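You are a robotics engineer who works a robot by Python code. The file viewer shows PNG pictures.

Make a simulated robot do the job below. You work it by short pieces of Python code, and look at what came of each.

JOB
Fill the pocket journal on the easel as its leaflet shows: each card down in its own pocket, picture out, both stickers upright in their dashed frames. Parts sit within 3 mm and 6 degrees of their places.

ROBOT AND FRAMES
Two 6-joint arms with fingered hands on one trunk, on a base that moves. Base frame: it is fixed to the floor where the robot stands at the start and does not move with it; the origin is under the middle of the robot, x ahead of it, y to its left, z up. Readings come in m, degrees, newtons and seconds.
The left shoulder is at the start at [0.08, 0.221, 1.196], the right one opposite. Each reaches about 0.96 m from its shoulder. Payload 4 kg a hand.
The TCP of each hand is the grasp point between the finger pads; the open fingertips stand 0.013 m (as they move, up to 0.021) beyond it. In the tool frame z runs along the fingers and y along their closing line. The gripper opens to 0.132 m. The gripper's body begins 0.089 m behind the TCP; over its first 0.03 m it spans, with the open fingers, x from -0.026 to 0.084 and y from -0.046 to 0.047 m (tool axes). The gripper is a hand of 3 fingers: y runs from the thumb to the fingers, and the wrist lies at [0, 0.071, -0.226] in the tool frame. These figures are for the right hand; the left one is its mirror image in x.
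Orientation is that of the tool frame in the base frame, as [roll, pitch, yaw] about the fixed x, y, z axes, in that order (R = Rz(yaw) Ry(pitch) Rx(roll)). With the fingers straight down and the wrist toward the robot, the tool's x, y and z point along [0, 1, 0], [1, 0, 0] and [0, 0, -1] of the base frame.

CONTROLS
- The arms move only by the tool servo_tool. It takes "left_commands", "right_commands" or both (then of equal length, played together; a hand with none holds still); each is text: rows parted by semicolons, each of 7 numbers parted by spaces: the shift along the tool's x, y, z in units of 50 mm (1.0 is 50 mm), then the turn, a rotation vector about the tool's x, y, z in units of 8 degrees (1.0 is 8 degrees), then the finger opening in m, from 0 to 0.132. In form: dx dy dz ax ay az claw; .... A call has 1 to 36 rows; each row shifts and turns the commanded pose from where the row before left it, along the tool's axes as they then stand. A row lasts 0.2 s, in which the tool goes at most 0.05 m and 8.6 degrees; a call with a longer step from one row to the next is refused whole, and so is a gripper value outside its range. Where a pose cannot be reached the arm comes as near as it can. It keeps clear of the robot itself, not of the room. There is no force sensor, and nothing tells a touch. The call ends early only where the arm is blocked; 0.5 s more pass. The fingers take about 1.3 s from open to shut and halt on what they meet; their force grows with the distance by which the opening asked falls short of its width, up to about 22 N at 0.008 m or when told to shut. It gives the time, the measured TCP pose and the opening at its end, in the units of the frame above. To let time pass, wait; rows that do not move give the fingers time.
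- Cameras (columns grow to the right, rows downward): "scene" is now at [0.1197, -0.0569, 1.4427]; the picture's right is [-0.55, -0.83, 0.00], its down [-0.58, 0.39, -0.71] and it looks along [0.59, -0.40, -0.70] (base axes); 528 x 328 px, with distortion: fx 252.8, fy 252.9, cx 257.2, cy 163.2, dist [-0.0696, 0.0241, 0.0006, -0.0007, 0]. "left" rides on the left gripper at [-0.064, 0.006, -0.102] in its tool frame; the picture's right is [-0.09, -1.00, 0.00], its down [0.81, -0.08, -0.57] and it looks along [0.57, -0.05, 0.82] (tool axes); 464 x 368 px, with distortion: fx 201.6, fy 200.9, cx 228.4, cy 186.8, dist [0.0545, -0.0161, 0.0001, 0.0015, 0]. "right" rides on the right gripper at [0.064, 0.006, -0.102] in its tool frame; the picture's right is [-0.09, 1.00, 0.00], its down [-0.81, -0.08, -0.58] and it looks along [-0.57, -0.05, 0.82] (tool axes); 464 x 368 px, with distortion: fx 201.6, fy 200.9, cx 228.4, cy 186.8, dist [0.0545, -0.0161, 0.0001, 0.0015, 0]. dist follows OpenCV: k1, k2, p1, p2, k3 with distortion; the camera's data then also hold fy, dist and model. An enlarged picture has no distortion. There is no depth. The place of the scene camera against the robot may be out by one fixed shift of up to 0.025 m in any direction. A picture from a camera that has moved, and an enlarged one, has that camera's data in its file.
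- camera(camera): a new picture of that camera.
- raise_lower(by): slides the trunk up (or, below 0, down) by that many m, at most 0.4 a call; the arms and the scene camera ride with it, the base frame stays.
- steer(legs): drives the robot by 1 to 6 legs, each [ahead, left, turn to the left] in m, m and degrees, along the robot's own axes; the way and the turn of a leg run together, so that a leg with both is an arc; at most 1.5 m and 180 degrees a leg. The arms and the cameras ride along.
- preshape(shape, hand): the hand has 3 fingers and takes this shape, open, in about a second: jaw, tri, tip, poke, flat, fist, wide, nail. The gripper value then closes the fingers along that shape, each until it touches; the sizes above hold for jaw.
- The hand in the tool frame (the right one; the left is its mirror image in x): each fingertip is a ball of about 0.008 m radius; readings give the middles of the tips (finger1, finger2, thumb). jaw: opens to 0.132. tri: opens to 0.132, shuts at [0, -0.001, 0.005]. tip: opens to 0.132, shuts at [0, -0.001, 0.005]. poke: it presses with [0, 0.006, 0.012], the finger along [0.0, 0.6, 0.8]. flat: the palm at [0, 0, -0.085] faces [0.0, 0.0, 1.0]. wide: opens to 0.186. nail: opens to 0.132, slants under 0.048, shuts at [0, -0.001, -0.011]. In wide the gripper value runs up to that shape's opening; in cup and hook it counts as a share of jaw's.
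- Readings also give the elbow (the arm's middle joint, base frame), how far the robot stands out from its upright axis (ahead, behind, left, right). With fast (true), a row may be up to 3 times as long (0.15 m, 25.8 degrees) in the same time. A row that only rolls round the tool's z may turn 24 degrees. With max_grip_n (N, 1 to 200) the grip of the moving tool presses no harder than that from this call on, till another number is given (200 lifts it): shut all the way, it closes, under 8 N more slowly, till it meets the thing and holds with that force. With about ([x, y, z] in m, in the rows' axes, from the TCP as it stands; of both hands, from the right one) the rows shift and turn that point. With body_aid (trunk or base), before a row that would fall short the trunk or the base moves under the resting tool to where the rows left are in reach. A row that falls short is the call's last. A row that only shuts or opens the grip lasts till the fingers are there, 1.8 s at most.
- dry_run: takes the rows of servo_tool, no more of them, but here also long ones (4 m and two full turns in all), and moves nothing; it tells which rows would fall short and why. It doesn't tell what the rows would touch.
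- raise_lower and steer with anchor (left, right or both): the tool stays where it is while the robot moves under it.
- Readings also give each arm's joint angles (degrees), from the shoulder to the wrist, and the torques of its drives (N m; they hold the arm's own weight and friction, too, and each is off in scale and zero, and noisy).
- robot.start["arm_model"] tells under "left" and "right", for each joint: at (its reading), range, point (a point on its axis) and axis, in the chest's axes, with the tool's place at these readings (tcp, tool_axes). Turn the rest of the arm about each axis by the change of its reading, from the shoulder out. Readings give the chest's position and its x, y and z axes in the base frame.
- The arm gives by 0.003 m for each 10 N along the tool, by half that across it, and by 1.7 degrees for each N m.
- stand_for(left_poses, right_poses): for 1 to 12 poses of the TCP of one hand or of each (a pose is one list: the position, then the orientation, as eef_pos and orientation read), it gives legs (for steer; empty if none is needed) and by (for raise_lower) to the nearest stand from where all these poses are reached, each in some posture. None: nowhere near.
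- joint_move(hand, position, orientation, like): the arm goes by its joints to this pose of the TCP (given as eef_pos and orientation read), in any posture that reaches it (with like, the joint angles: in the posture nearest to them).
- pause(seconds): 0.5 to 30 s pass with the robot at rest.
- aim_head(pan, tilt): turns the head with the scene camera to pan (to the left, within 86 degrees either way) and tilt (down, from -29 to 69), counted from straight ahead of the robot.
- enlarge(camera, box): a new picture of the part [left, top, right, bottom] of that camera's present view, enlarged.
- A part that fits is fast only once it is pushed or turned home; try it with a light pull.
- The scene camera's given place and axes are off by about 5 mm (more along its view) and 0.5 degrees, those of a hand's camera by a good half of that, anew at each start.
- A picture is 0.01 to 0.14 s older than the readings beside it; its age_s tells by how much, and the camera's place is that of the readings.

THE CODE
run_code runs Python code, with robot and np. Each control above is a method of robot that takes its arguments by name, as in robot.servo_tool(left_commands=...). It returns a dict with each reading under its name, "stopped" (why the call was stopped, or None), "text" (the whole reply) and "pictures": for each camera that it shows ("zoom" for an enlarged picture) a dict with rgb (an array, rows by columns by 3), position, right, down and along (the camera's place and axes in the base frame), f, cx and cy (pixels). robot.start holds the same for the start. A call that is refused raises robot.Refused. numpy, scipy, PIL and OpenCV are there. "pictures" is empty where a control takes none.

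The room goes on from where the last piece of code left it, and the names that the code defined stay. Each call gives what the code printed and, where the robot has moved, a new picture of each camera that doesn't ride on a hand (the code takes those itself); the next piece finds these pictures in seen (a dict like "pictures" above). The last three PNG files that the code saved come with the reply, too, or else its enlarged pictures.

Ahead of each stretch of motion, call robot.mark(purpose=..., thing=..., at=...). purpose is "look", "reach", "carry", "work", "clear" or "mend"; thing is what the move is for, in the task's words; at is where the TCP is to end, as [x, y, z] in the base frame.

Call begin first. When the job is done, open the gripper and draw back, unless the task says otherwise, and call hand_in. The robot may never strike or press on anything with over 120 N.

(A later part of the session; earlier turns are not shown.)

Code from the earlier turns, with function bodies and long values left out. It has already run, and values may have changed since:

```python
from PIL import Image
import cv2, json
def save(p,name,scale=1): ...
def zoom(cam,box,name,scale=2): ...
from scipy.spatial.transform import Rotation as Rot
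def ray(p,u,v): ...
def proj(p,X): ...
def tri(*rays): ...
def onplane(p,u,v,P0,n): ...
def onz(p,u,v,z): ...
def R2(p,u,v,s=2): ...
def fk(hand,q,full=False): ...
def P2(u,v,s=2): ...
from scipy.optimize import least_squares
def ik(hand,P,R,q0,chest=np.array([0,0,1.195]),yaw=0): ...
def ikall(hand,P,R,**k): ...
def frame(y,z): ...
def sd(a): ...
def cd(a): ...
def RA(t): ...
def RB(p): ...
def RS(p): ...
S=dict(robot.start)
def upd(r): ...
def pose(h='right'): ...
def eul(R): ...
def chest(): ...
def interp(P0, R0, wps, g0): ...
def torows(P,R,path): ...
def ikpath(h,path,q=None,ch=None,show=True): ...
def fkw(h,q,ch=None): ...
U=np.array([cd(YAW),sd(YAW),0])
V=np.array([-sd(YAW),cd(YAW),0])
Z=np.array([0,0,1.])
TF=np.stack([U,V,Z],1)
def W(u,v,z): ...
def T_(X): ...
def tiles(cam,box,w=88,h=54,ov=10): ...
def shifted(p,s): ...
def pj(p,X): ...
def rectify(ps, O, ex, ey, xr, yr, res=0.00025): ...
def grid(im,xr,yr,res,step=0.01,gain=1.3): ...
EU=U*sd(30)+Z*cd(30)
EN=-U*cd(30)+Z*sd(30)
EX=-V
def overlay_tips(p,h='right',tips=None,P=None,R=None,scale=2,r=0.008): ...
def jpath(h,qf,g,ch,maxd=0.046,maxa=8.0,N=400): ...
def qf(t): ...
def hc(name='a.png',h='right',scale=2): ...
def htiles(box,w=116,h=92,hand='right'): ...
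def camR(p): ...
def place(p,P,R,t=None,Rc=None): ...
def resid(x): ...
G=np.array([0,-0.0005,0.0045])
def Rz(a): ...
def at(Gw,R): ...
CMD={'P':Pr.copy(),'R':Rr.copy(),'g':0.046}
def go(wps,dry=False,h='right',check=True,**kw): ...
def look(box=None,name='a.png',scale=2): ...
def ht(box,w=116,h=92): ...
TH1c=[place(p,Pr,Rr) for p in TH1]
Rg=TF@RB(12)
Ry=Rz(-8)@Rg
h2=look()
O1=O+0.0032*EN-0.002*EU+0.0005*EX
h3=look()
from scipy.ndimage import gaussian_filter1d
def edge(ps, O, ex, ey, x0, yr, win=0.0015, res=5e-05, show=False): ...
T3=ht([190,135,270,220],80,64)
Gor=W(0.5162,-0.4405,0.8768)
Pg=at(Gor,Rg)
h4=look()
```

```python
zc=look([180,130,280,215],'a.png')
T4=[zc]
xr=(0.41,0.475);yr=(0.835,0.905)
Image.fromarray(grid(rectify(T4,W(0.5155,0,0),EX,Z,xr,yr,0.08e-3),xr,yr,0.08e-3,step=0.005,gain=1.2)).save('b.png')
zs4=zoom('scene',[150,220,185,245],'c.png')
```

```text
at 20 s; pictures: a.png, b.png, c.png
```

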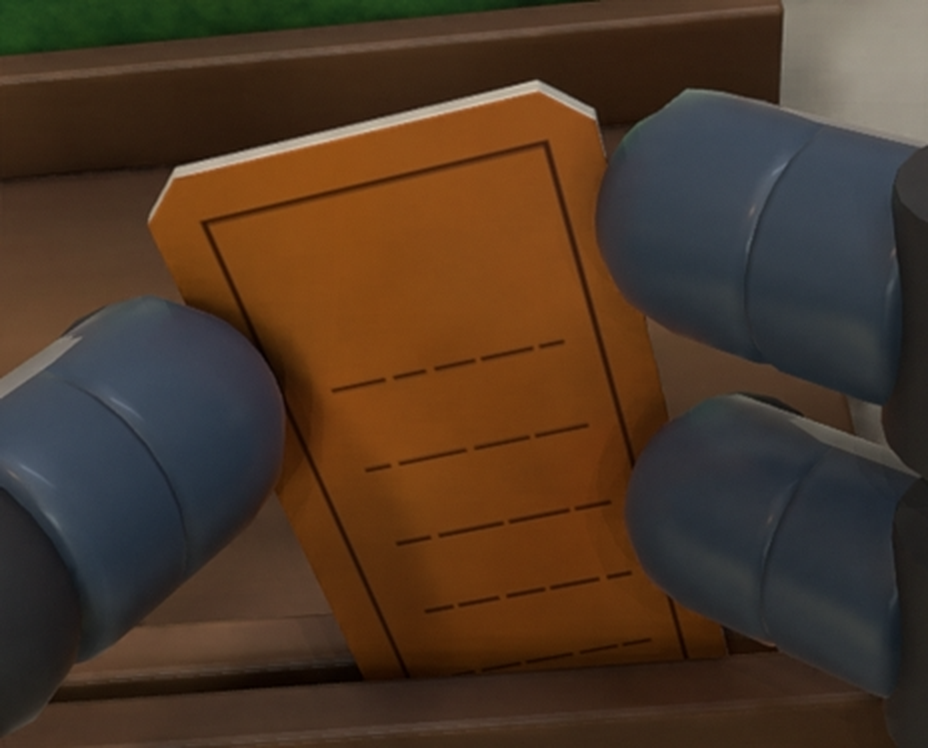

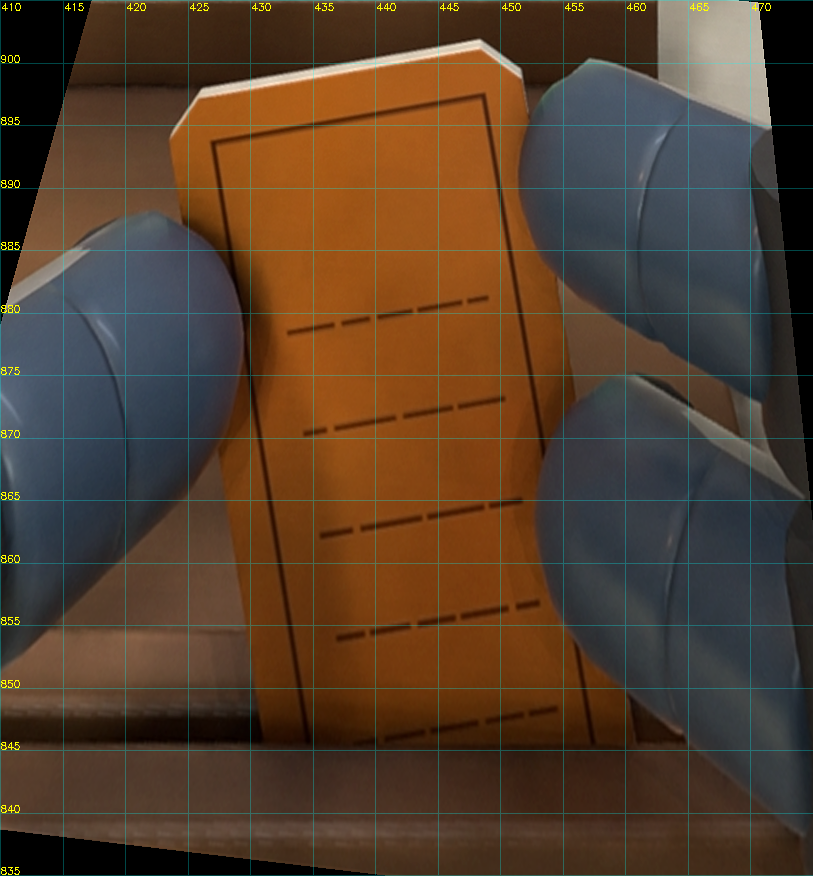

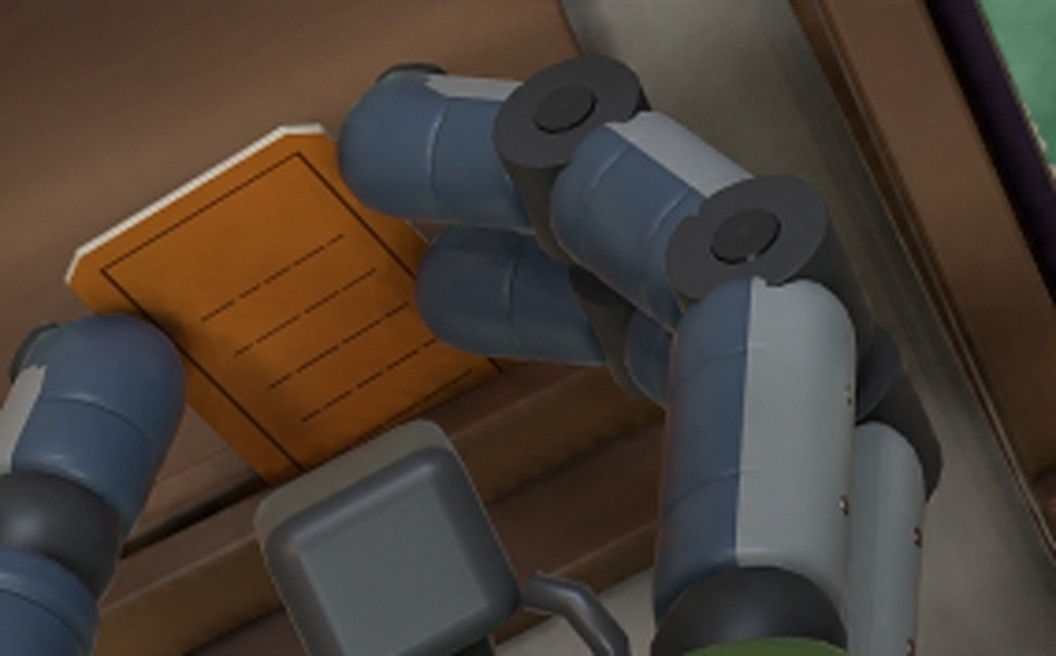

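```python
def match(A,B,maxs):
    # shift (dx,dy) px of the middle of A inside B
    a=A[maxs:-maxs,maxs:-maxs].astype(np.float32); b=B.astype(np.float32)
    def n(x): return x/ (x.mean()+1e-6)
    a=n(a);b=n(b); a=cv2.GaussianBlur(a,(0,0),1.0)-cv2.GaussianBlur(a,(0,0),8); b=cv2.GaussianBlur(b,(0,0),1.0)-cv2.GaussianBlur(b,(0,0),8)
    m=cv2.matchTemplate(b,a,cv2.TM_CCOEFF_NORMED); y,x=np.unravel_index(m.argmax(),m.shape); s=m[y,x]
    if 0<y<m.shape[0]-1 and 0<x<m.shape[1]-1:
        dx=0.5*(m[y,x-1]-m[y,x+1])/(m[y,x-1]-2*s+m[y,x+1]); dy=0.5*(m[y-1,x]-m[y+1,x])/(m[y-1,x]-2*s+m[y+1,x])
        return x+dx-maxs,y+dy-maxs,s
    return 0,0,0
def patch(ps,C,ex,ey,hw,res): return rectify(ps,C,ex,ey,(-hw,hw-res/2),(-hw+res/2,hw),res)
def observe(ref,ps,feats,ms=0.008,res=0.2e-3,thr=0.6):
    out={}
    for k,(C,ex,ey,hw) in feats.items():
        A=patch(ref[k] if isinstance(ref,dict) else ref,C,ex,ey,hw+ms,res);B=patch(ps,C,ex,ey,hw+ms,res)
        dx,dy,s=match(A,B,int(round(ms/res)))
        if s>thr: out[k]=(C+dx*res*ex-dy*res*ey,s)
    return out
def solve(ps,obs,pts,rot=True,wr=0.15,show=True):
    # correction of the camera pose: true = turned by rv about the camera place and shifted by t
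    o=ps[0]['position']; D={k:(obs[k][0]-o)/np.linalg.norm(obs[k][0]-o) for k in obs}
    def f(x):
        Rm=Rot.from_rotvec(x[3:]).as_matrix()
        return np.r_[np.concatenate([np.cross(pts[k]-(o+x[:3]),Rm@D[k]) for k in D])*1000, np.degrees(x[3:])*(wr/0.2 if rot else 1e3)]
    s=least_squares(f,np.zeros(6),loss='soft_l1',f_scale=0.3)
    if show: print('cam corr mm (u,v,z)',(T_(s.x[:3])*1000).round(2),'deg',np.degrees(T_(s.x[3:])).round(2),'res',{k:round(float(np.linalg.norm(s.fun[3*i:3*i+3])),2) for i,k in enumerate(D)})
    return s.x
FR=0.5165;BR=0.6170
feats={'gsun':(W(BR,-0.4505,0.880),EX,Z,0.011),'gmt':(W(BR,-0.403,0.870),EX,Z,0.011),'rfl':(W(BR,-0.327,0.881),EX,Z,0.013),'rhole':(W(BR,-0.327,0.904),EX,Z,0.008),
'bsun':(W(FR,-0.327,0.882),EX,Z,0.009),'bmt':(W(FR,-0.302,0.872),EX,Z,0.009),'grayTL':(W(FR,-0.373,0.890),EX,Z,0.005),'grayTR':(W(FR,-0.394,0.890),EX,Z,0.005),'tealTR':(W(BR,-0.268,0.895),EX,Z,0.008)}
pts={k:v[0] for k,v in feats.items()}
T4=ht([0,50,290,235])
for nm,T in (('h2',[h2]),('h3',[h3]),('h4',[h4]),('T4',T4)):
    ob=observe(TH1c,T,feats); print(nm,{k:round(float(v[1]),2) for k,v in ob.items()}); solve(T,ob,pts)
raw=robot.camera(camera='right')['pictures']['right']; print(T_(raw['position']-h4['position'])*1000,np.degrees(T_(Rot.from_matrix(camR(raw)@camR(h4).T).as_rotvec())))
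print(S['right_joint torques'],S['chest position'])
```

```text
h2 {'gsun': 0.85, 'gmt': 0.86, 'rfl': 0.9, 'rhole': 0.92, 'bsun': 0.93, 'bmt': 0.88, 'grayTL': 0.83, 'grayTR': 0.84, 'tealTR': 0.74}
cam corr mm (u,v,z) [ 0.42 -0.58 -0.45] deg [0.15 0.14 0.18] res {'gsun': 0.12, 'gmt': 0.03, 'rfl': 0.02, 'rhole': 0.14, 'bsun': 0.03, 'bmt': 0.05, 'grayTL': 0.06, 'grayTR': 0.08, 'tealTR': 0.08}
h3 {'gsun': 0.89, 'gmt': 0.89, 'rfl': 0.93, 'rhole': 0.94, 'grayTL': 0.83, 'grayTR': 0.86}
cam corr mm (u,v,z) [ 0.18 -1.11 -0.06] deg [0.18 0.19 0.22] res {'gsun': 0.1, 'gmt': 0.09, 'rfl': 0.04, 'rhole': 0.12, 'grayTL': 0.08, 'grayTR': 0.11}
h4 {'gsun': 0.87, 'gmt': 0.89, 'rfl': 0.91, 'rhole': 0.92, 'bsun': 0.92, 'grayTL': 0.85, 'grayTR': 0.85, 'tealTR': 0.77}
cam corr mm (u,v,z) [-1.   -0.34 -0.35] deg [-0.01  0.53 -0.05] res {'gsun': 0.08, 'gmt': 0.12, 'rfl': 0.04, 'rhole': 0.11, 'bsun': 0.06, 'grayTL': 0.07, 'grayTR': 0.03, 'tealTR': 0.09}
T4 {'gsun': 0.94, 'gmt': 0.96, 'rfl': 0.97, 'rhole': 0.97, 'bsun': 0.97, 'bmt': 0.61, 'grayTL': 0.9, 'grayTR': 0.93, 'tealTR': 0.94}
cam corr mm (u,v,z) [-0.78 -0.18 -0.39] deg [ 0.    0.46 -0.02] res {'gsun': 0.07, 'gmt': 0.13, 'rfl': 0.04, 'rhole': 0.13, 'bsun': 0.04, 'bmt': 0.1, 'grayTL': 0.09, 'grayTR': 0.08, 'tealTR': 0.04}
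[-1.8915 -0.545  -0.907 ] [ 0.0559  0.2831 -0.1534]
[-0.16, 7.12, -0.47, 8.69, -0.21, 1.27, 0.03] [-0.0179, -0.4129, 1.2734]
at 20 s; pictures: 129_zoom.png, 130_zoom.png, 131_zoom.png
```

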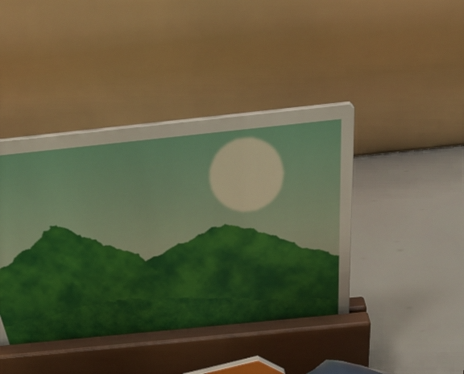

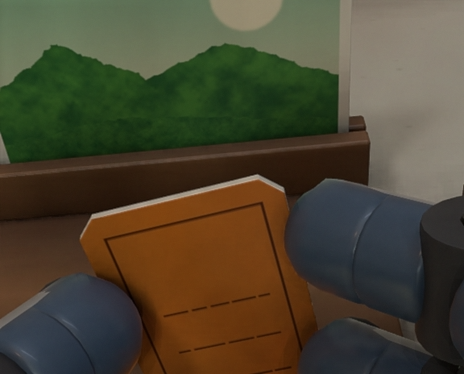

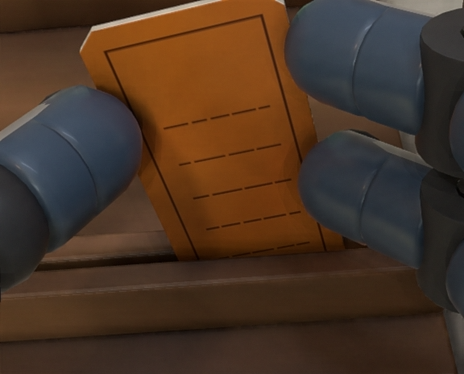

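```python
def fitframe(ref,RO,ps,F0,spots,its=4,ms=0.003,res=0.08e-3,thr=0.55,rex=None,rey=None,name=None,ext=None):
    # ref tiles show the thing with origin RO and axes rex,rey; F=(origin,Rm[ex,ey,en]) is sought in ps
    rex=EX if rex is None else rex; rey=Z if rey is None else rey
    Oc,Rm=F0; o=ps[0]['position']
    for it in range(its):
        L=[];D=[];sc=[]
        for x,y,hw in spots:
            A=patch(ref,RO+x*rex+y*rey,rex,rey,hw+ms,res); C=Oc+Rm@[x,y,0]; B=patch(ps,C,Rm[:,0],Rm[:,1],hw+ms,res)
            dx,dy,s=match(A,B,int(round(ms/res))); sc.append(round(float(s),2))
            if s>thr:
                X=C+dx*res*Rm[:,0]-dy*res*Rm[:,1]; L.append([x,y,0]);D.append((X-o)/np.linalg.norm(X-o))
        L=np.array(L);D=np.array(D)
        def f(x):
            return np.r_[np.cross(Oc+x[:3]+L@(Rot.from_rotvec(x[3:]).as_matrix()@Rm).T-o,D).ravel()*1000,x[3:]*0.3]
        s=least_squares(f,np.zeros(6),loss='soft_l1',f_scale=0.08)
        Oc=Oc+s.x[:3];Rm=Rot.from_rotvec(s.x[3:]).as_matrix()@Rm; ms=max(0.001,ms*0.6)
    print('fit scores',sc,'rms mm %.3f'%np.sqrt(np.mean(s.fun[:-3]**2)))
    if name:
        xr,yr=ext
        Image.fromarray(np.hstack([grid(rectify(ref,RO,rex,rey,xr,yr,0.12e-3),xr,yr,0.12e-3,0.005,1.1),grid(rectify(ps,Oc,Rm[:,0],Rm[:,1],xr,yr,0.12e-3),xr,yr,0.12e-3,0.005,1.1)])).save(name)
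    return Oc,Rm
def intool(F): return CMD['R'].T@(F[0]-CMD['P']),CMD['R'].T@F[1]
def report(F,w):
    Oc,Rm=intool(F)
    for nm,t in zip(('f1','f2','th'),S['right_fingertips']):
        print(nm,'ball centre in card axes (right,up,out) mm',(Rm.T@(np.array(t)-Oc)*1000).round(1))
CR=np.stack([EX,Z,-U],1)
# reference for the orange card: T3, true front plane by its 30 mm width
oc=T3[0]['position']; k=30/30.32
RO_or=oc+(W(0.5162,-0.44908,0.89345)-oc)*k; print(T_(RO_or))
sp_or=[(-0.0105,-0.0045,0.0032),(0.0105,-0.0045,0.0032),(-0.005,-0.020,0.004),(0.005,-0.020,0.004),(-0.005,-0.028,0.004),(0.005,-0.028,0.004),(-0.007,-0.0365,0.0045),(0.003,-0.0365,0.004),(-0.007,-0.0445,0.0045),(0.007,-0.0445,0.0045)]
F0=(W(0.519,-0.4372,0.8965),Rot.from_rotvec(-U*np.radians(9.5)).as_matrix()@CR)
F=fitframe(T3,RO_or,[zc],F0,sp_or,name='a.png',ext=((-0.022,0.022),(-0.066,0.004)))
print(T_(F[0]),TF.T@F[1]); report(F,0.03)
```

```text
[ 0.5153 -0.449   0.8942]
fit scores [0.98, 0.97, 0.96, 0.98, 0.97, 0.98, 0.96, 0.98, 0.95, 0.82] rms mm 0.005
[ 0.5201 -0.4367  0.8959] [[ 0.0119  0.0455 -0.9989]
 [-0.9862  0.1656 -0.0042]
 [ 0.1652  0.9851  0.0469]]
f1 ball centre in card axes (right,up,out) mm [ 21.8 -11.    0.3]
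f2 ball centre in card axes (right,up,out) mm [ 19.7 -34.3   5.5]
th ball centre in card axes (right,up,out) mm [-18.8 -16.6   3.6]
at 20 s; pictures: a.png
```

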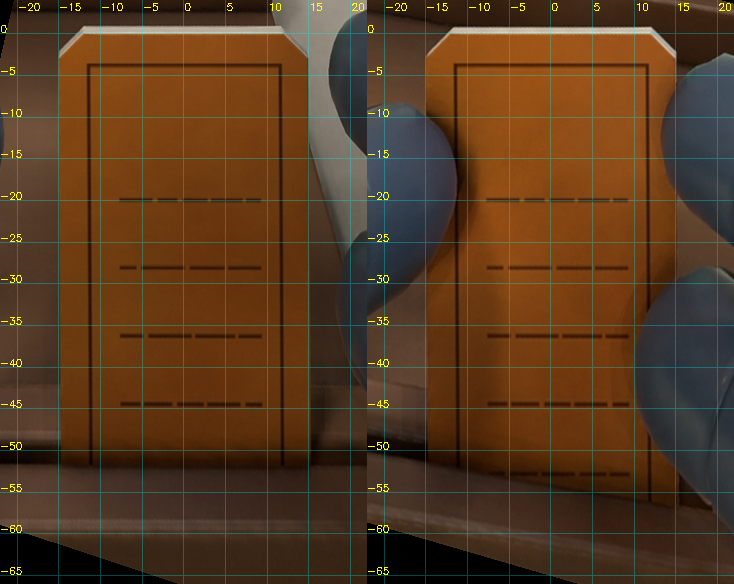

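```python
Gor=W(0.5200,-0.4412,0.8778)
P0=CMD['P'].copy();Pg=at(Gor,Rg)
robot.mark(purpose='mend',thing='orange card, deeper grip',at=Pg.round(3).tolist())
go([(P0,Rg,0.035,0.01),(Pg,Rg,0.035,0.002),(Pg,Rg,0.035,0.01),(Pg,Rg,0.0,0.01)],max_grip_n=7)
zc=look([180,130,280,215],'b.png')
F=fitframe(T3,RO_or,[zc],(W(0.517,-0.438,0.896),Rot.from_rotvec(-U*np.radians(7)).as_matrix()@CR),sp_or,name='a.png',ext=((-0.022,0.022),(-0.066,0.004)))
print(T_(F[0]),TF.T@F[1]); report(F,0.03)
```

```text
rows 5 max dq 1.8 end [-22. -13. 113.  42. -26.  56.] J6 range -26.0 -26.0 elbow max 114.0
stopped None t 22.8 err mm (u,v,z) [0.2 2.2 0.1] deg [ 0.   0.2 -0.2] grip 0.0278 [[0.012, 0.0201, 0.0051], [-0.0121, 0.0217, 0.005], [0.0008, -0.0208, 0.0036]]
Traceback (most recent call last):
  File "code38", line 7, in <module>
    F=fitframe(T3,RO_or,[zc],(W(0.517,-0.438,0.896),Rot.from_rotvec(-U*np.radians(7)).as_matrix()@CR),sp_or,name='a.png',ext=((-0.022,0.022),(-0.066,0.004)))
  File "code37", line 16, in fitframe
    s=least_squares(f,np.zeros(6),loss='soft_l1',f_scale=0.08)
  File "code37", line 15, in f
    return np.r_[np.cross(Oc+x[:3]+L@(Rot.from_rotvec(x[3:]).as_matrix()@Rm).T-o,D).ravel()*1000,x[3:]*0.3]
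                                   ~^~~~~~~~~~~~~~~~~~~~~~~~~~~~~~~~~~~~~~~~~~
ValueError: matmul: Input operand 1 has a mismatch in its core dimension 0, with gufunc signature (n?,k),(k,m?)->(n?,m?) (size 3 is different from 0)
at 23 s; pictures: scene, b.png
```

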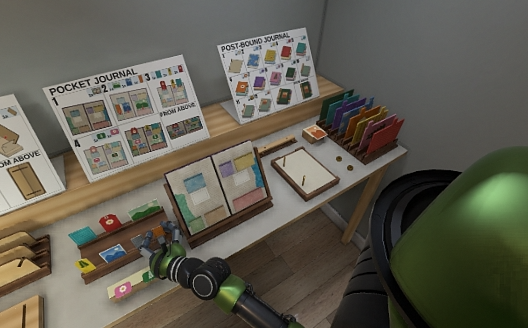

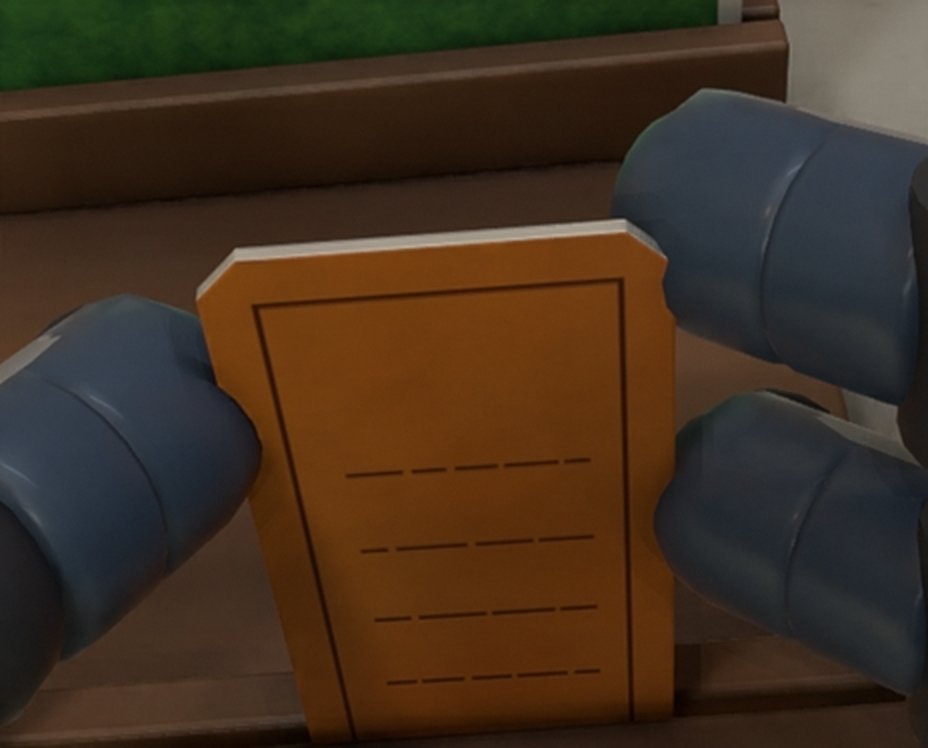

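```python
def initframe(p,pairs,F0,s=2):
    L=np.array([[*a,0] for a,b in pairs]); D=np.array([R2(p,*b,s=s)[1] for a,b in pairs]); o=p['position']
    f=lambda x: np.r_[np.cross(F0[0]+x[:3]+L@(Rot.from_rotvec(x[3:]).as_matrix()@F0[1]).T-o,D).ravel()*1000,x[3:]*0.3]
    x=least_squares(f,np.zeros(6)).x; return F0[0]+x[:3],Rot.from_rotvec(x[3:]).as_matrix()@F0[1]
F0=initframe(zc,[((-0.015,-0.003),(197,300)),((0.015,-0.003),(667,259)),((-0.0076,-0.0445),(387,683)),((0.009,-0.0445),(600,670))],(W(0.515,-0.44,0.894),CR))
F=fitframe(T3,RO_or,[zc],F0,sp_or,name='a.png',ext=((-0.022,0.022),(-0.066,0.004)))
print(T_(F[0]),TF.T@F[1]); report(F,0.03)
```

```text
fit scores [0.98, 0.96, 0.97, 0.97, 0.97, 0.97, 0.96, 0.98, 0.95, 0.89] rms mm 0.006
[ 0.5157 -0.4419  0.8941] [[-0.0057 -0.0168 -0.9998]
 [-1.     -0.007   0.0058]
 [-0.0071  0.9998 -0.0167]]
f1 ball centre in card axes (right,up,out) mm [19.9 -4.6 -7.4]
f2 ball centre in card axes (right,up,out) mm [ 21.7 -28.1  -1.9]
th ball centre in card axes (right,up,out) mm [-20.9 -15.5  -3.2]
at 23 s; pictures: a.png
```

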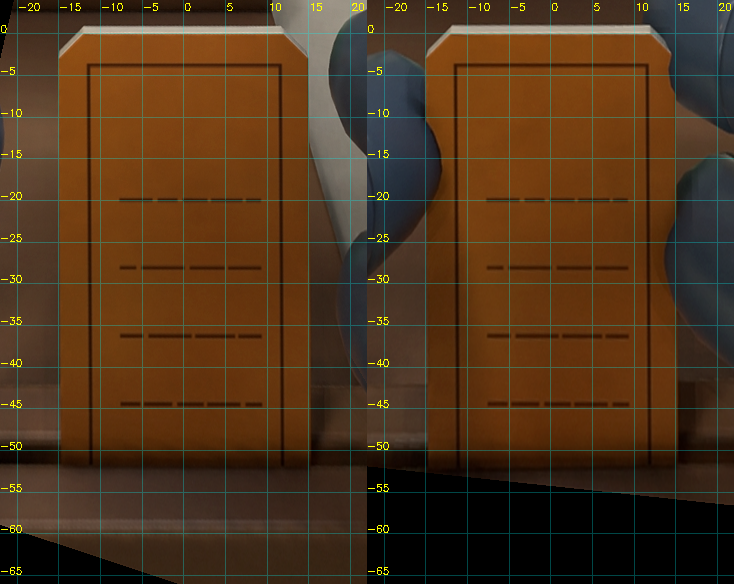

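```python
PR=np.stack([EX,EU,EN],1); PO=O1.copy()
def PW(x,y,n=0): return PO+PR@np.array([x,y,n])
def PC(X): return (np.asarray(X)-PO)@PR
def cardpose(Ft,H,x,y,n,th,t=0.0012):
    # tool pose that puts the middle of the card's lower back edge at page (x,y,n), top tilted th off the page
    Rc=PR@Rot.from_euler('x',th,degrees=True).as_matrix()
    Oc=PW(x,y,n)-Rc@np.array([0,-H,-t]); R=Rc@Ft[1].T
    return Oc-R@Ft[0],R
def smooth(wps,g,step=0.03,sa=6.0,rad=0.02):
    # rounded path through waypoints [(P,R)], from the commanded pose
    Ps=[CMD['P']]+[np.array(w[0]) for w in wps]; Rs=[CMD['R']]+[w[1] for w in wps]
    dense=[];
    for i in range(len(Ps)-1):
        rv=Rot.from_matrix(Rs[i].T@Rs[i+1]).as_rotvec(); n=max(2,int(max(np.linalg.norm(Ps[i+1]-Ps[i])/0.001,np.degrees(np.linalg.norm(rv))/sa*step/0.001)))
        for j in range(n): dense.append((Ps[i]+(Ps[i+1]-Ps[i])*j/n,Rs[i]@Rot.from_rotvec(rv*j/n).as_matrix()))
    dense.append((Ps[-1],Rs[-1])); N=len(dense)-1; k=int(rad/0.001/2); out=[]
    m=int(np.ceil(N*0.001/step*1.25))
    for j in range(1,m+1):
        s=j/m; s=0.5*s+0.5*(3*s*s-2*s**3); i=int(round(s*N)); kk=min(k,i,N-i)
        out.append((np.mean([d[0] for d in dense[i-kk:i+kk+1]],0),dense[i][1],g))
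    return out
Ft=intool(F); H=0.062
P0,R0=CMD['P'].copy(),CMD['R'].copy()
Pa,Ra=cardpose(Ft,H,0.026,0.056,0.012,17)
Pm=Pa+V*((P0-Pa)@V+0.002)+0.006*EN
lift=[(P0+Z*0.008,R0,0.0),(P0+Z*0.018+V*0.001,R0,0.0)]
sv=dict(CMD);CMD['P']=lift[-1][0]
path=lift+smooth([(P0+Z*0.032+V*0.002,R0),(Pm,Ra),(Pa,Ra)],0.0,step=0.022,rad=0.016);CMD.update(sv)
for P,R,g in path:
    lo=P+R@(Ft[0]+Ft[1]@[0.015,-H,0]); print(T_(lo).round(3),(PC(lo)*1000).round(0),(PC(P+R@[0.012,0.02,0.013])*1000).round(0),(PC(P+R@[-0.012,0.056,-0.046])*1000).round(0))
_=go(path,dry=True)
```

```text
[ 0.517 -0.456  0.84 ] [-61.   8. -65.] [-55.  63. -49.] [-19.  22.  -0.]
[ 0.517 -0.455  0.85 ] [-62.  17. -60.] [-56.  72. -44.] [-20.  31.   5.]
[ 0.516 -0.455  0.861] [-62.  26. -54.] [-57.  81. -38.] [-21.  40.  11.]
[ 0.509 -0.454  0.873] [-63.  33. -41.] [-57.  89. -28.] [-21.  50.  22.]
[ 0.497 -0.455  0.888] [-63.  39. -24.] [-58.  96. -14.] [-21.  60.  39.]
[ 0.483 -0.455  0.905] [-62.  47.  -3.] [-58. 104.   3.] [-21.  72.  58.]
[ 0.47  -0.456  0.921] [-61.  54.  17.] [-56. 112.  19.] [-20.  84.  75.]
[ 0.469 -0.476  0.923] [-41.  56.  18.] [-37. 113.  20.] [-0. 85. 77.]
[ 0.47  -0.496  0.922] [-21.  56.  17.] [-16. 113.  19.] [20. 85. 76.]
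[ 0.471 -0.516  0.921] [-1. 56. 16.] [  4. 113.  17.] [40. 85. 74.]
[ 0.472 -0.533  0.921] [16. 56. 15.] [ 21. 113.  16.] [57. 85. 73.]
[ 0.473 -0.547  0.921] [30. 56. 14.] [ 35. 113.  16.] [71. 85. 73.]
[ 0.473 -0.558  0.92 ] [41. 56. 13.] [ 46. 113.  15.] [82. 85. 72.]
rows 13 max dq 8.5 end [ -2. -12. 137.  41. -67.  72.] J6 range -67.0 -27.0 elbow max 137.0
every row is in reach
right fingertips at the last pose, as now bent (base frame): [[0.548, -0.509, 0.975], [0.537, -0.512, 0.954], [0.536, -0.469, 0.965]]
at 23 s; pictures: scene
```

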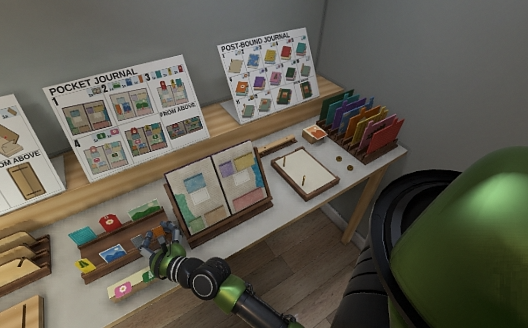

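```python
robot.mark(purpose='carry',thing='orange card',at=Pa.round(3).tolist())
go(path[:2])
def track(ref,RO,Ft,spots,box,name=None,ext=None,**k):
    ps=[look(box,None)] if not isinstance(box,list) or not isinstance(box[0],dict) else box
    F=fitframe(ref,RO,ps,(CMD['P']+CMD['R']@Ft[0],CMD['R']@Ft[1]),spots,name=name,ext=ext,**k); Fn=intool(F)
    print('moved in hand mm',((Fn[0]-Ft[0])*1000).round(2),'deg',np.degrees(Rot.from_matrix(Fn[1]@Ft[1].T).as_rotvec()).round(2)); return Fn
Fn=track(T3,RO_or,Ft,sp_or,[180,140,280,225])
if np.linalg.norm(Fn[0]-Ft[0])<0.0015:
    go(path[2:]); Fn=track(T3,RO_or,Fn,sp_or,[180,140,280,225])
h5=look()
zc=look([170,145,290,255],'b.png')
zs=zoom('scene',[165,185,225,245],'c.png')
```

```text
rows 2 max dq 2.6 end [-22. -13. 116.  38. -29.  60.] J6 range -29.0 -27.0 elbow max 116.0
stopped None t 23.8 err mm (u,v,z) [1.9 1.1 1.6] deg [-0.19  0.1  -0.18] grip 0.0237 [[0.0121, 0.014, 0.0045], [-0.0123, 0.021, 0.0052], [0.0, -0.0185, 0.0025]]
fit scores [0.18, 0.0, 0.28, 0.0, 0.03, 0.04, 0.71, 0.0, 0.88, 0.74] rms mm 0.000
moved in hand mm [ 2.27  2.14 -9.77] deg [1.85 8.88 2.29]
at 24 s; pictures: scene, a.png, b.png, c.png
```

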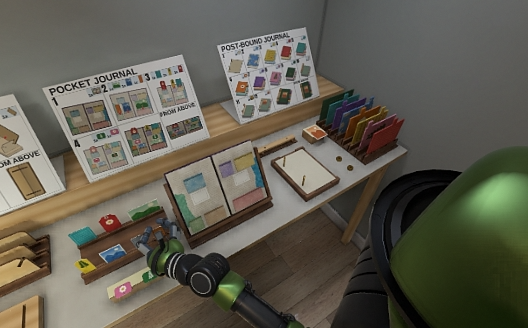

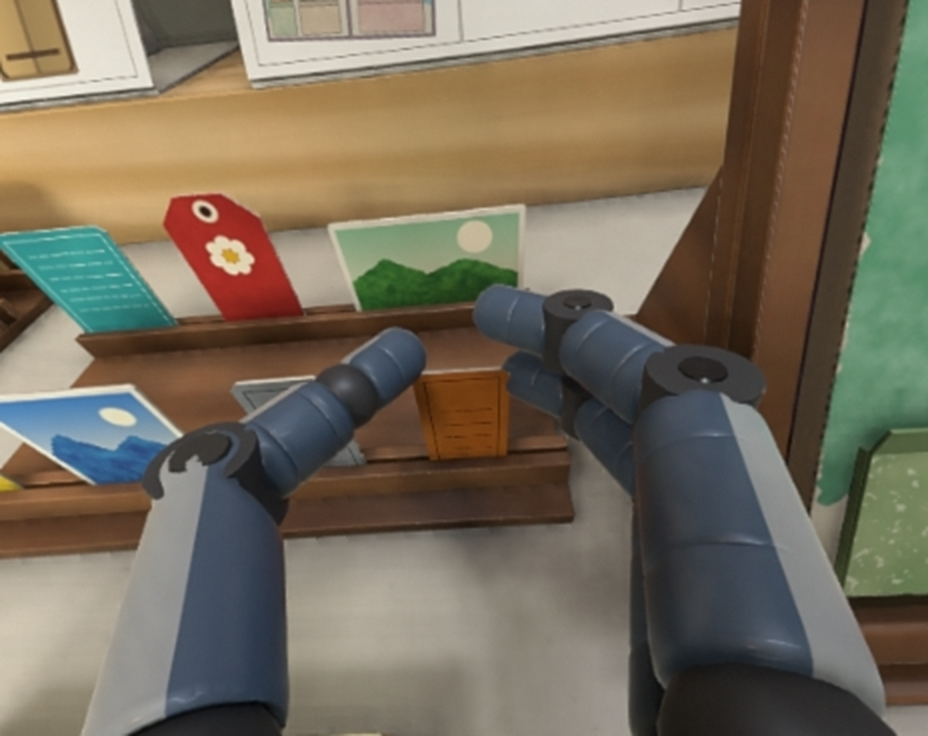

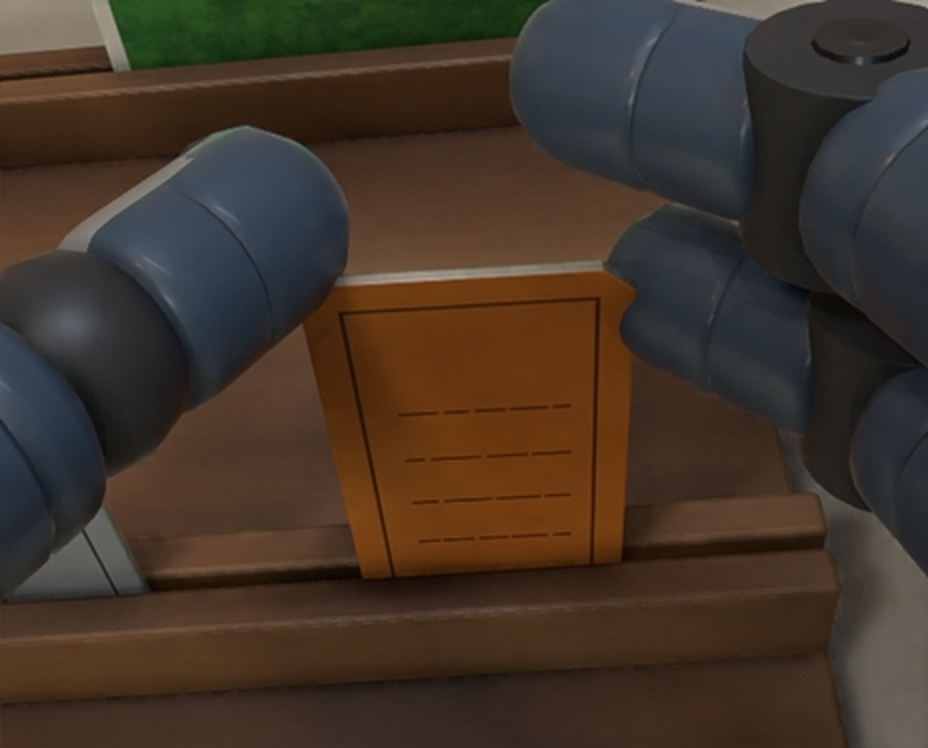

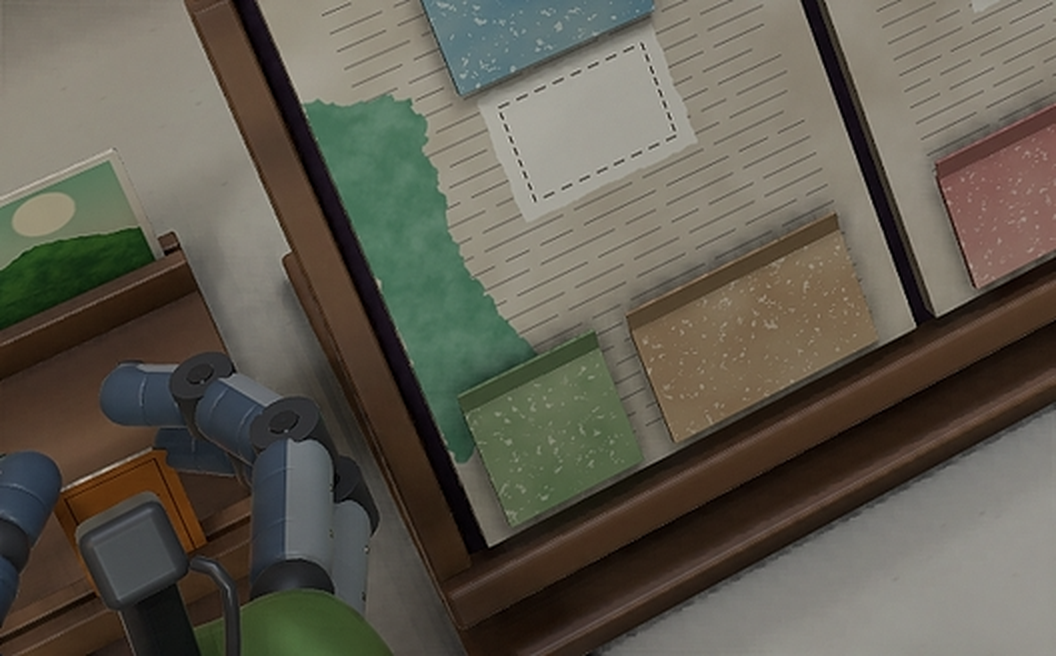

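```python
F0=initframe(zc,[((-0.0116,-0.0038),(341,313)),((0.0116,-0.0038),(599,298)),((-0.0076,-0.0445),(419,541)),((0.009,-0.0445),(571,535))],(W(0.515,-0.44,0.894),CR))
F=fitframe(T3,RO_or,[zc],F0,sp_or); print(T_(F[0]),TF.T@F[1]); report(F,0.03)
T5=ht([0,70,290,260]); ob=observe(TH1c,T5,feats); x=solve(T5,ob,pts)
def corr(X,x,o): return o+x[:3]+Rot.from_rotvec(x[3:]).as_matrix()@(X-o)
print('true top',T_(corr(F[0],x,zc['position'])),'true foot',T_(corr(F[0]+F[1]@[0,-0.062,0],x,zc['position'])))
print(S['right_joint torques'])
save(h5,'a.png',2)
```

```text
fit scores [0.86, 0.89, 0.9, 0.91, 0.89, 0.89, 0.91, 0.88, 0.89, 0.78] rms mm 0.005
[ 0.5126 -0.4414  0.8934] [[ 0.0054 -0.0421 -0.9991]
 [-0.9995 -0.0315 -0.0041]
 [-0.0313  0.9986 -0.0423]]
f1 ball centre in card axes (right,up,out) mm [ 12.9  14.2 -10.4]
f2 ball centre in card axes (right,up,out) mm [20.6 -9.4 -5. ]
th ball centre in card axes (right,up,out) mm [-19.2   1.9  -5.6]
cam corr mm (u,v,z) [ 1.2  -0.21  1.03] deg [-0.05  0.27 -0.08] res {'gsun': 0.06, 'gmt': 0.1, 'rfl': 0.04, 'rhole': 0.06, 'bsun': 0.07, 'bmt': 0.06, 'grayTL': 0.06, 'grayTR': 0.11, 'tealTR': 0.07}
true top [ 0.5134 -0.4418  0.8941] true foot [ 0.5158 -0.4399  0.8322]
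[-1.5, 5.46, -0.35, 8.49, 0.22, 0.44, 0.22]
at 24 s; pictures: a.png
```

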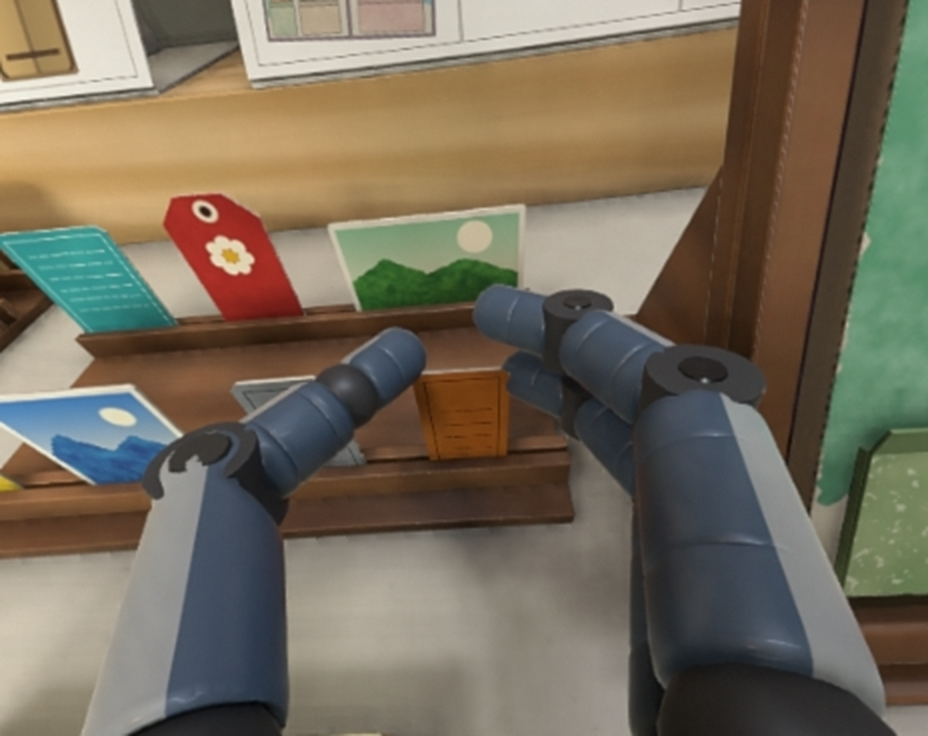

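```python
Rg=TF@RB(10); Gor=W(0.5168,-0.4415,0.8768); Pg=at(Gor,Rg)
robot.mark(purpose='mend',thing='orange card, grip at the middle of the tips',at=Pg.round(3).tolist())
P0,R0=CMD['P'].copy(),CMD['R'].copy()
go([(P0,R0,0.038,0.01),(Pg,Rg,0.038,0.007)])
zc=look([180,130,280,225],'b.png')
F=fitframe(T3,RO_or,[zc],(W(0.5150,-0.4415,0.894),CR),sp_or,ms=0.004,name='a.png',ext=((-0.022,0.022),(-0.066,0.004)))
print(T_(F[0]),TF.T@F[1]); report(F,0.03)
```

```text
rows 4 max dq 3.6 end [-22. -14. 113.  46. -24.  51.] J6 range -29.0 -24.0 elbow max 116.0
stopped None t 25.9 err mm (u,v,z) [1.  2.8 1.2] deg [ 0.04  0.2  -0.1 ] grip 0.0382 [[0.0122, 0.0273, 0.0053], [-0.0128, 0.0276, 0.0049], [-0.0002, -0.0265, 0.0039]]
fit scores [0.98, 0.97, 0.97, 0.97, 0.97, 0.97, 0.96, 0.97, 0.94, 0.88] rms mm 0.007
[ 0.5143 -0.4408  0.8931] [[ 0.0066 -0.0332 -0.9994]
 [-1.     -0.0028 -0.0065]
 [-0.0026  0.9994 -0.0332]]
f1 ball centre in card axes (right,up,out) mm [28.6 -4.6 -5. ]
f2 ball centre in card axes (right,up,out) mm [ 28.9 -28.9   0.5]
th ball centre in card axes (right,up,out) mm [-25.2 -16.5  -1.5]
at 26 s; pictures: scene, b.png, a.png
```

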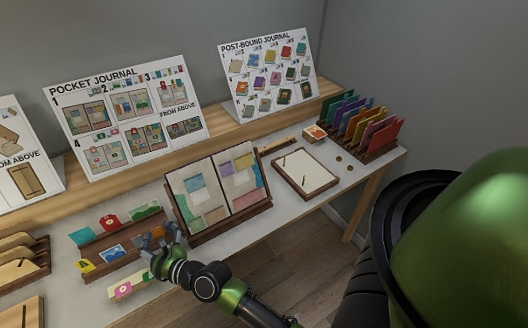

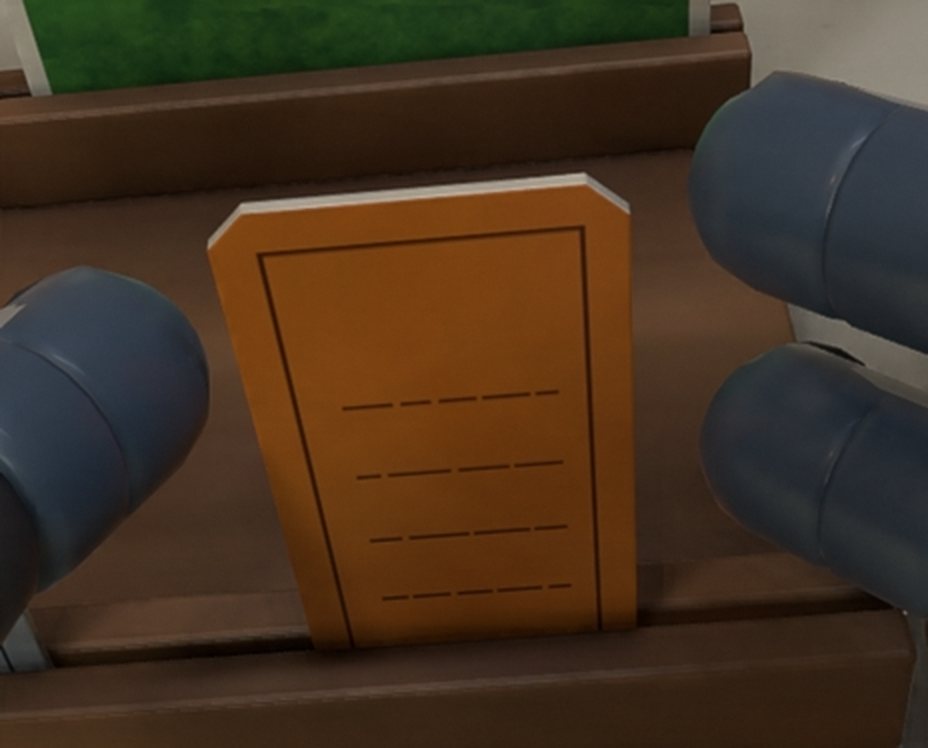

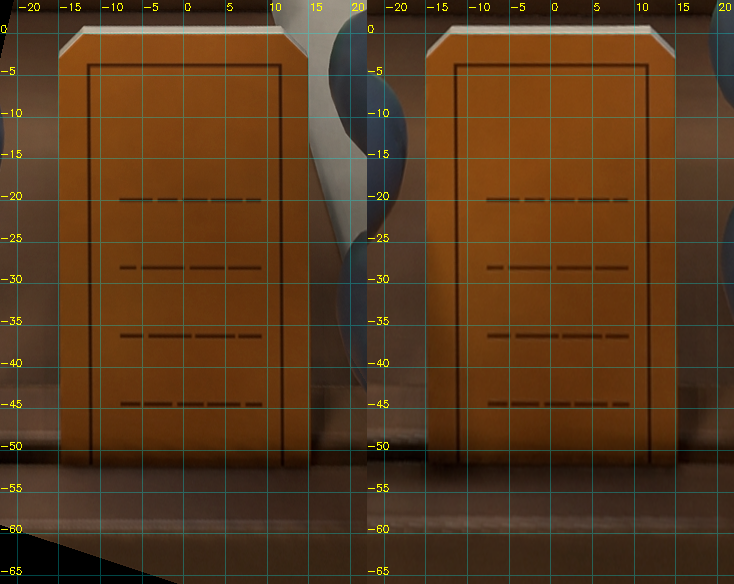

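```python
Pg=CMD['P']-0.0016*U+0.0012*V
go([(Pg,Rg,0.038,0.01)])
def meas(ref,RO,F0,spots,box,name='b.png',**k):
    z=look(box,name); F=fitframe(ref,RO,[z],F0,spots,**k); print('top',T_(F[0]),'lean back %.1f'%np.degrees(np.arcsin(F[1][:,1]@U)),'roll left %.1f'%np.degrees(np.arcsin(F[1][:,1]@V)),'yaw %.1f'%np.degrees(np.arcsin(F[1][:,0]@U))); report(F,0); return F
F=meas(T3,RO_or,F,sp_or,[180,130,280,225])
def depth_err(F):
    Oc,Rm=intool(F); return -(Rm.T@(G-Oc))[2]-0.0006   # >0: tips too deep
print('depth err',depth_err(F)*1000)
if abs(depth_err(F))<0.0007:
    go([(Pg,Rg,0.0,0.01)],max_grip_n=5)
    F=meas(T3,RO_or,F,sp_or,[180,130,280,225],ms=0.004); print('depth err',depth_err(F)*1000)
```

```text
rows 1 max dq 2.1 end [-23. -14. 113.  46. -24.  51.] J6 range -24.0 -24.0 elbow max 113.0
stopped None t 26.5 err mm (u,v,z) [0.  1.4 1.2] deg [ 0.04  0.2  -0.2 ] grip 0.0382 [[0.0122, 0.0273, 0.0053], [-0.0128, 0.0276, 0.0049], [-0.0002, -0.0265, 0.0039]]
fit scores [0.98, 0.97, 0.97, 0.97, 0.97, 0.97, 0.96, 0.97, 0.94, 0.88] rms mm 0.005
top [ 0.5146 -0.4405  0.8938] lean back -1.9 roll left -0.1 yaw 0.4
f1 ball centre in card axes (right,up,out) mm [27.6 -5.2 -3.1]
f2 ball centre in card axes (right,up,out) mm [ 27.9 -29.5   2.4]
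th ball centre in card axes (right,up,out) mm [-26.2 -17.1   0.4]
depth err -0.5654502962955208
rows 1 max dq 2.5 end [-23. -14. 113.  46. -24.  51.] J6 range -24.0 -24.0 elbow max 113.0
stopped None t 27.9 err mm (u,v,z) [-1.2  2.6 -0.3] deg [ 0.04  0.3  -0.1 ] grip 0.0247 [[0.0127, 0.0217, 0.0057], [-0.0121, 0.0178, 0.0043], [0.0, -0.0162, 0.0031]]
fit scores [0.97, 0.94, 0.89, 0.97, 0.95, 0.96, 0.96, 0.97, 0.94, 0.86] rms mm 0.012
top [ 0.5203 -0.4404  0.8941] lean back 2.5 roll left 0.7 yaw 0.5
f1 ball centre in card axes (right,up,out) mm [22.  -5.3  1.7]
f2 ball centre in card axes (right,up,out) mm [ 17.8 -29.7   6.3]
th ball centre in card axes (right,up,out) mm [-16.1 -17.1   5.6]
depth err -4.947278469969832
at 28 s; pictures: scene, b.png
```

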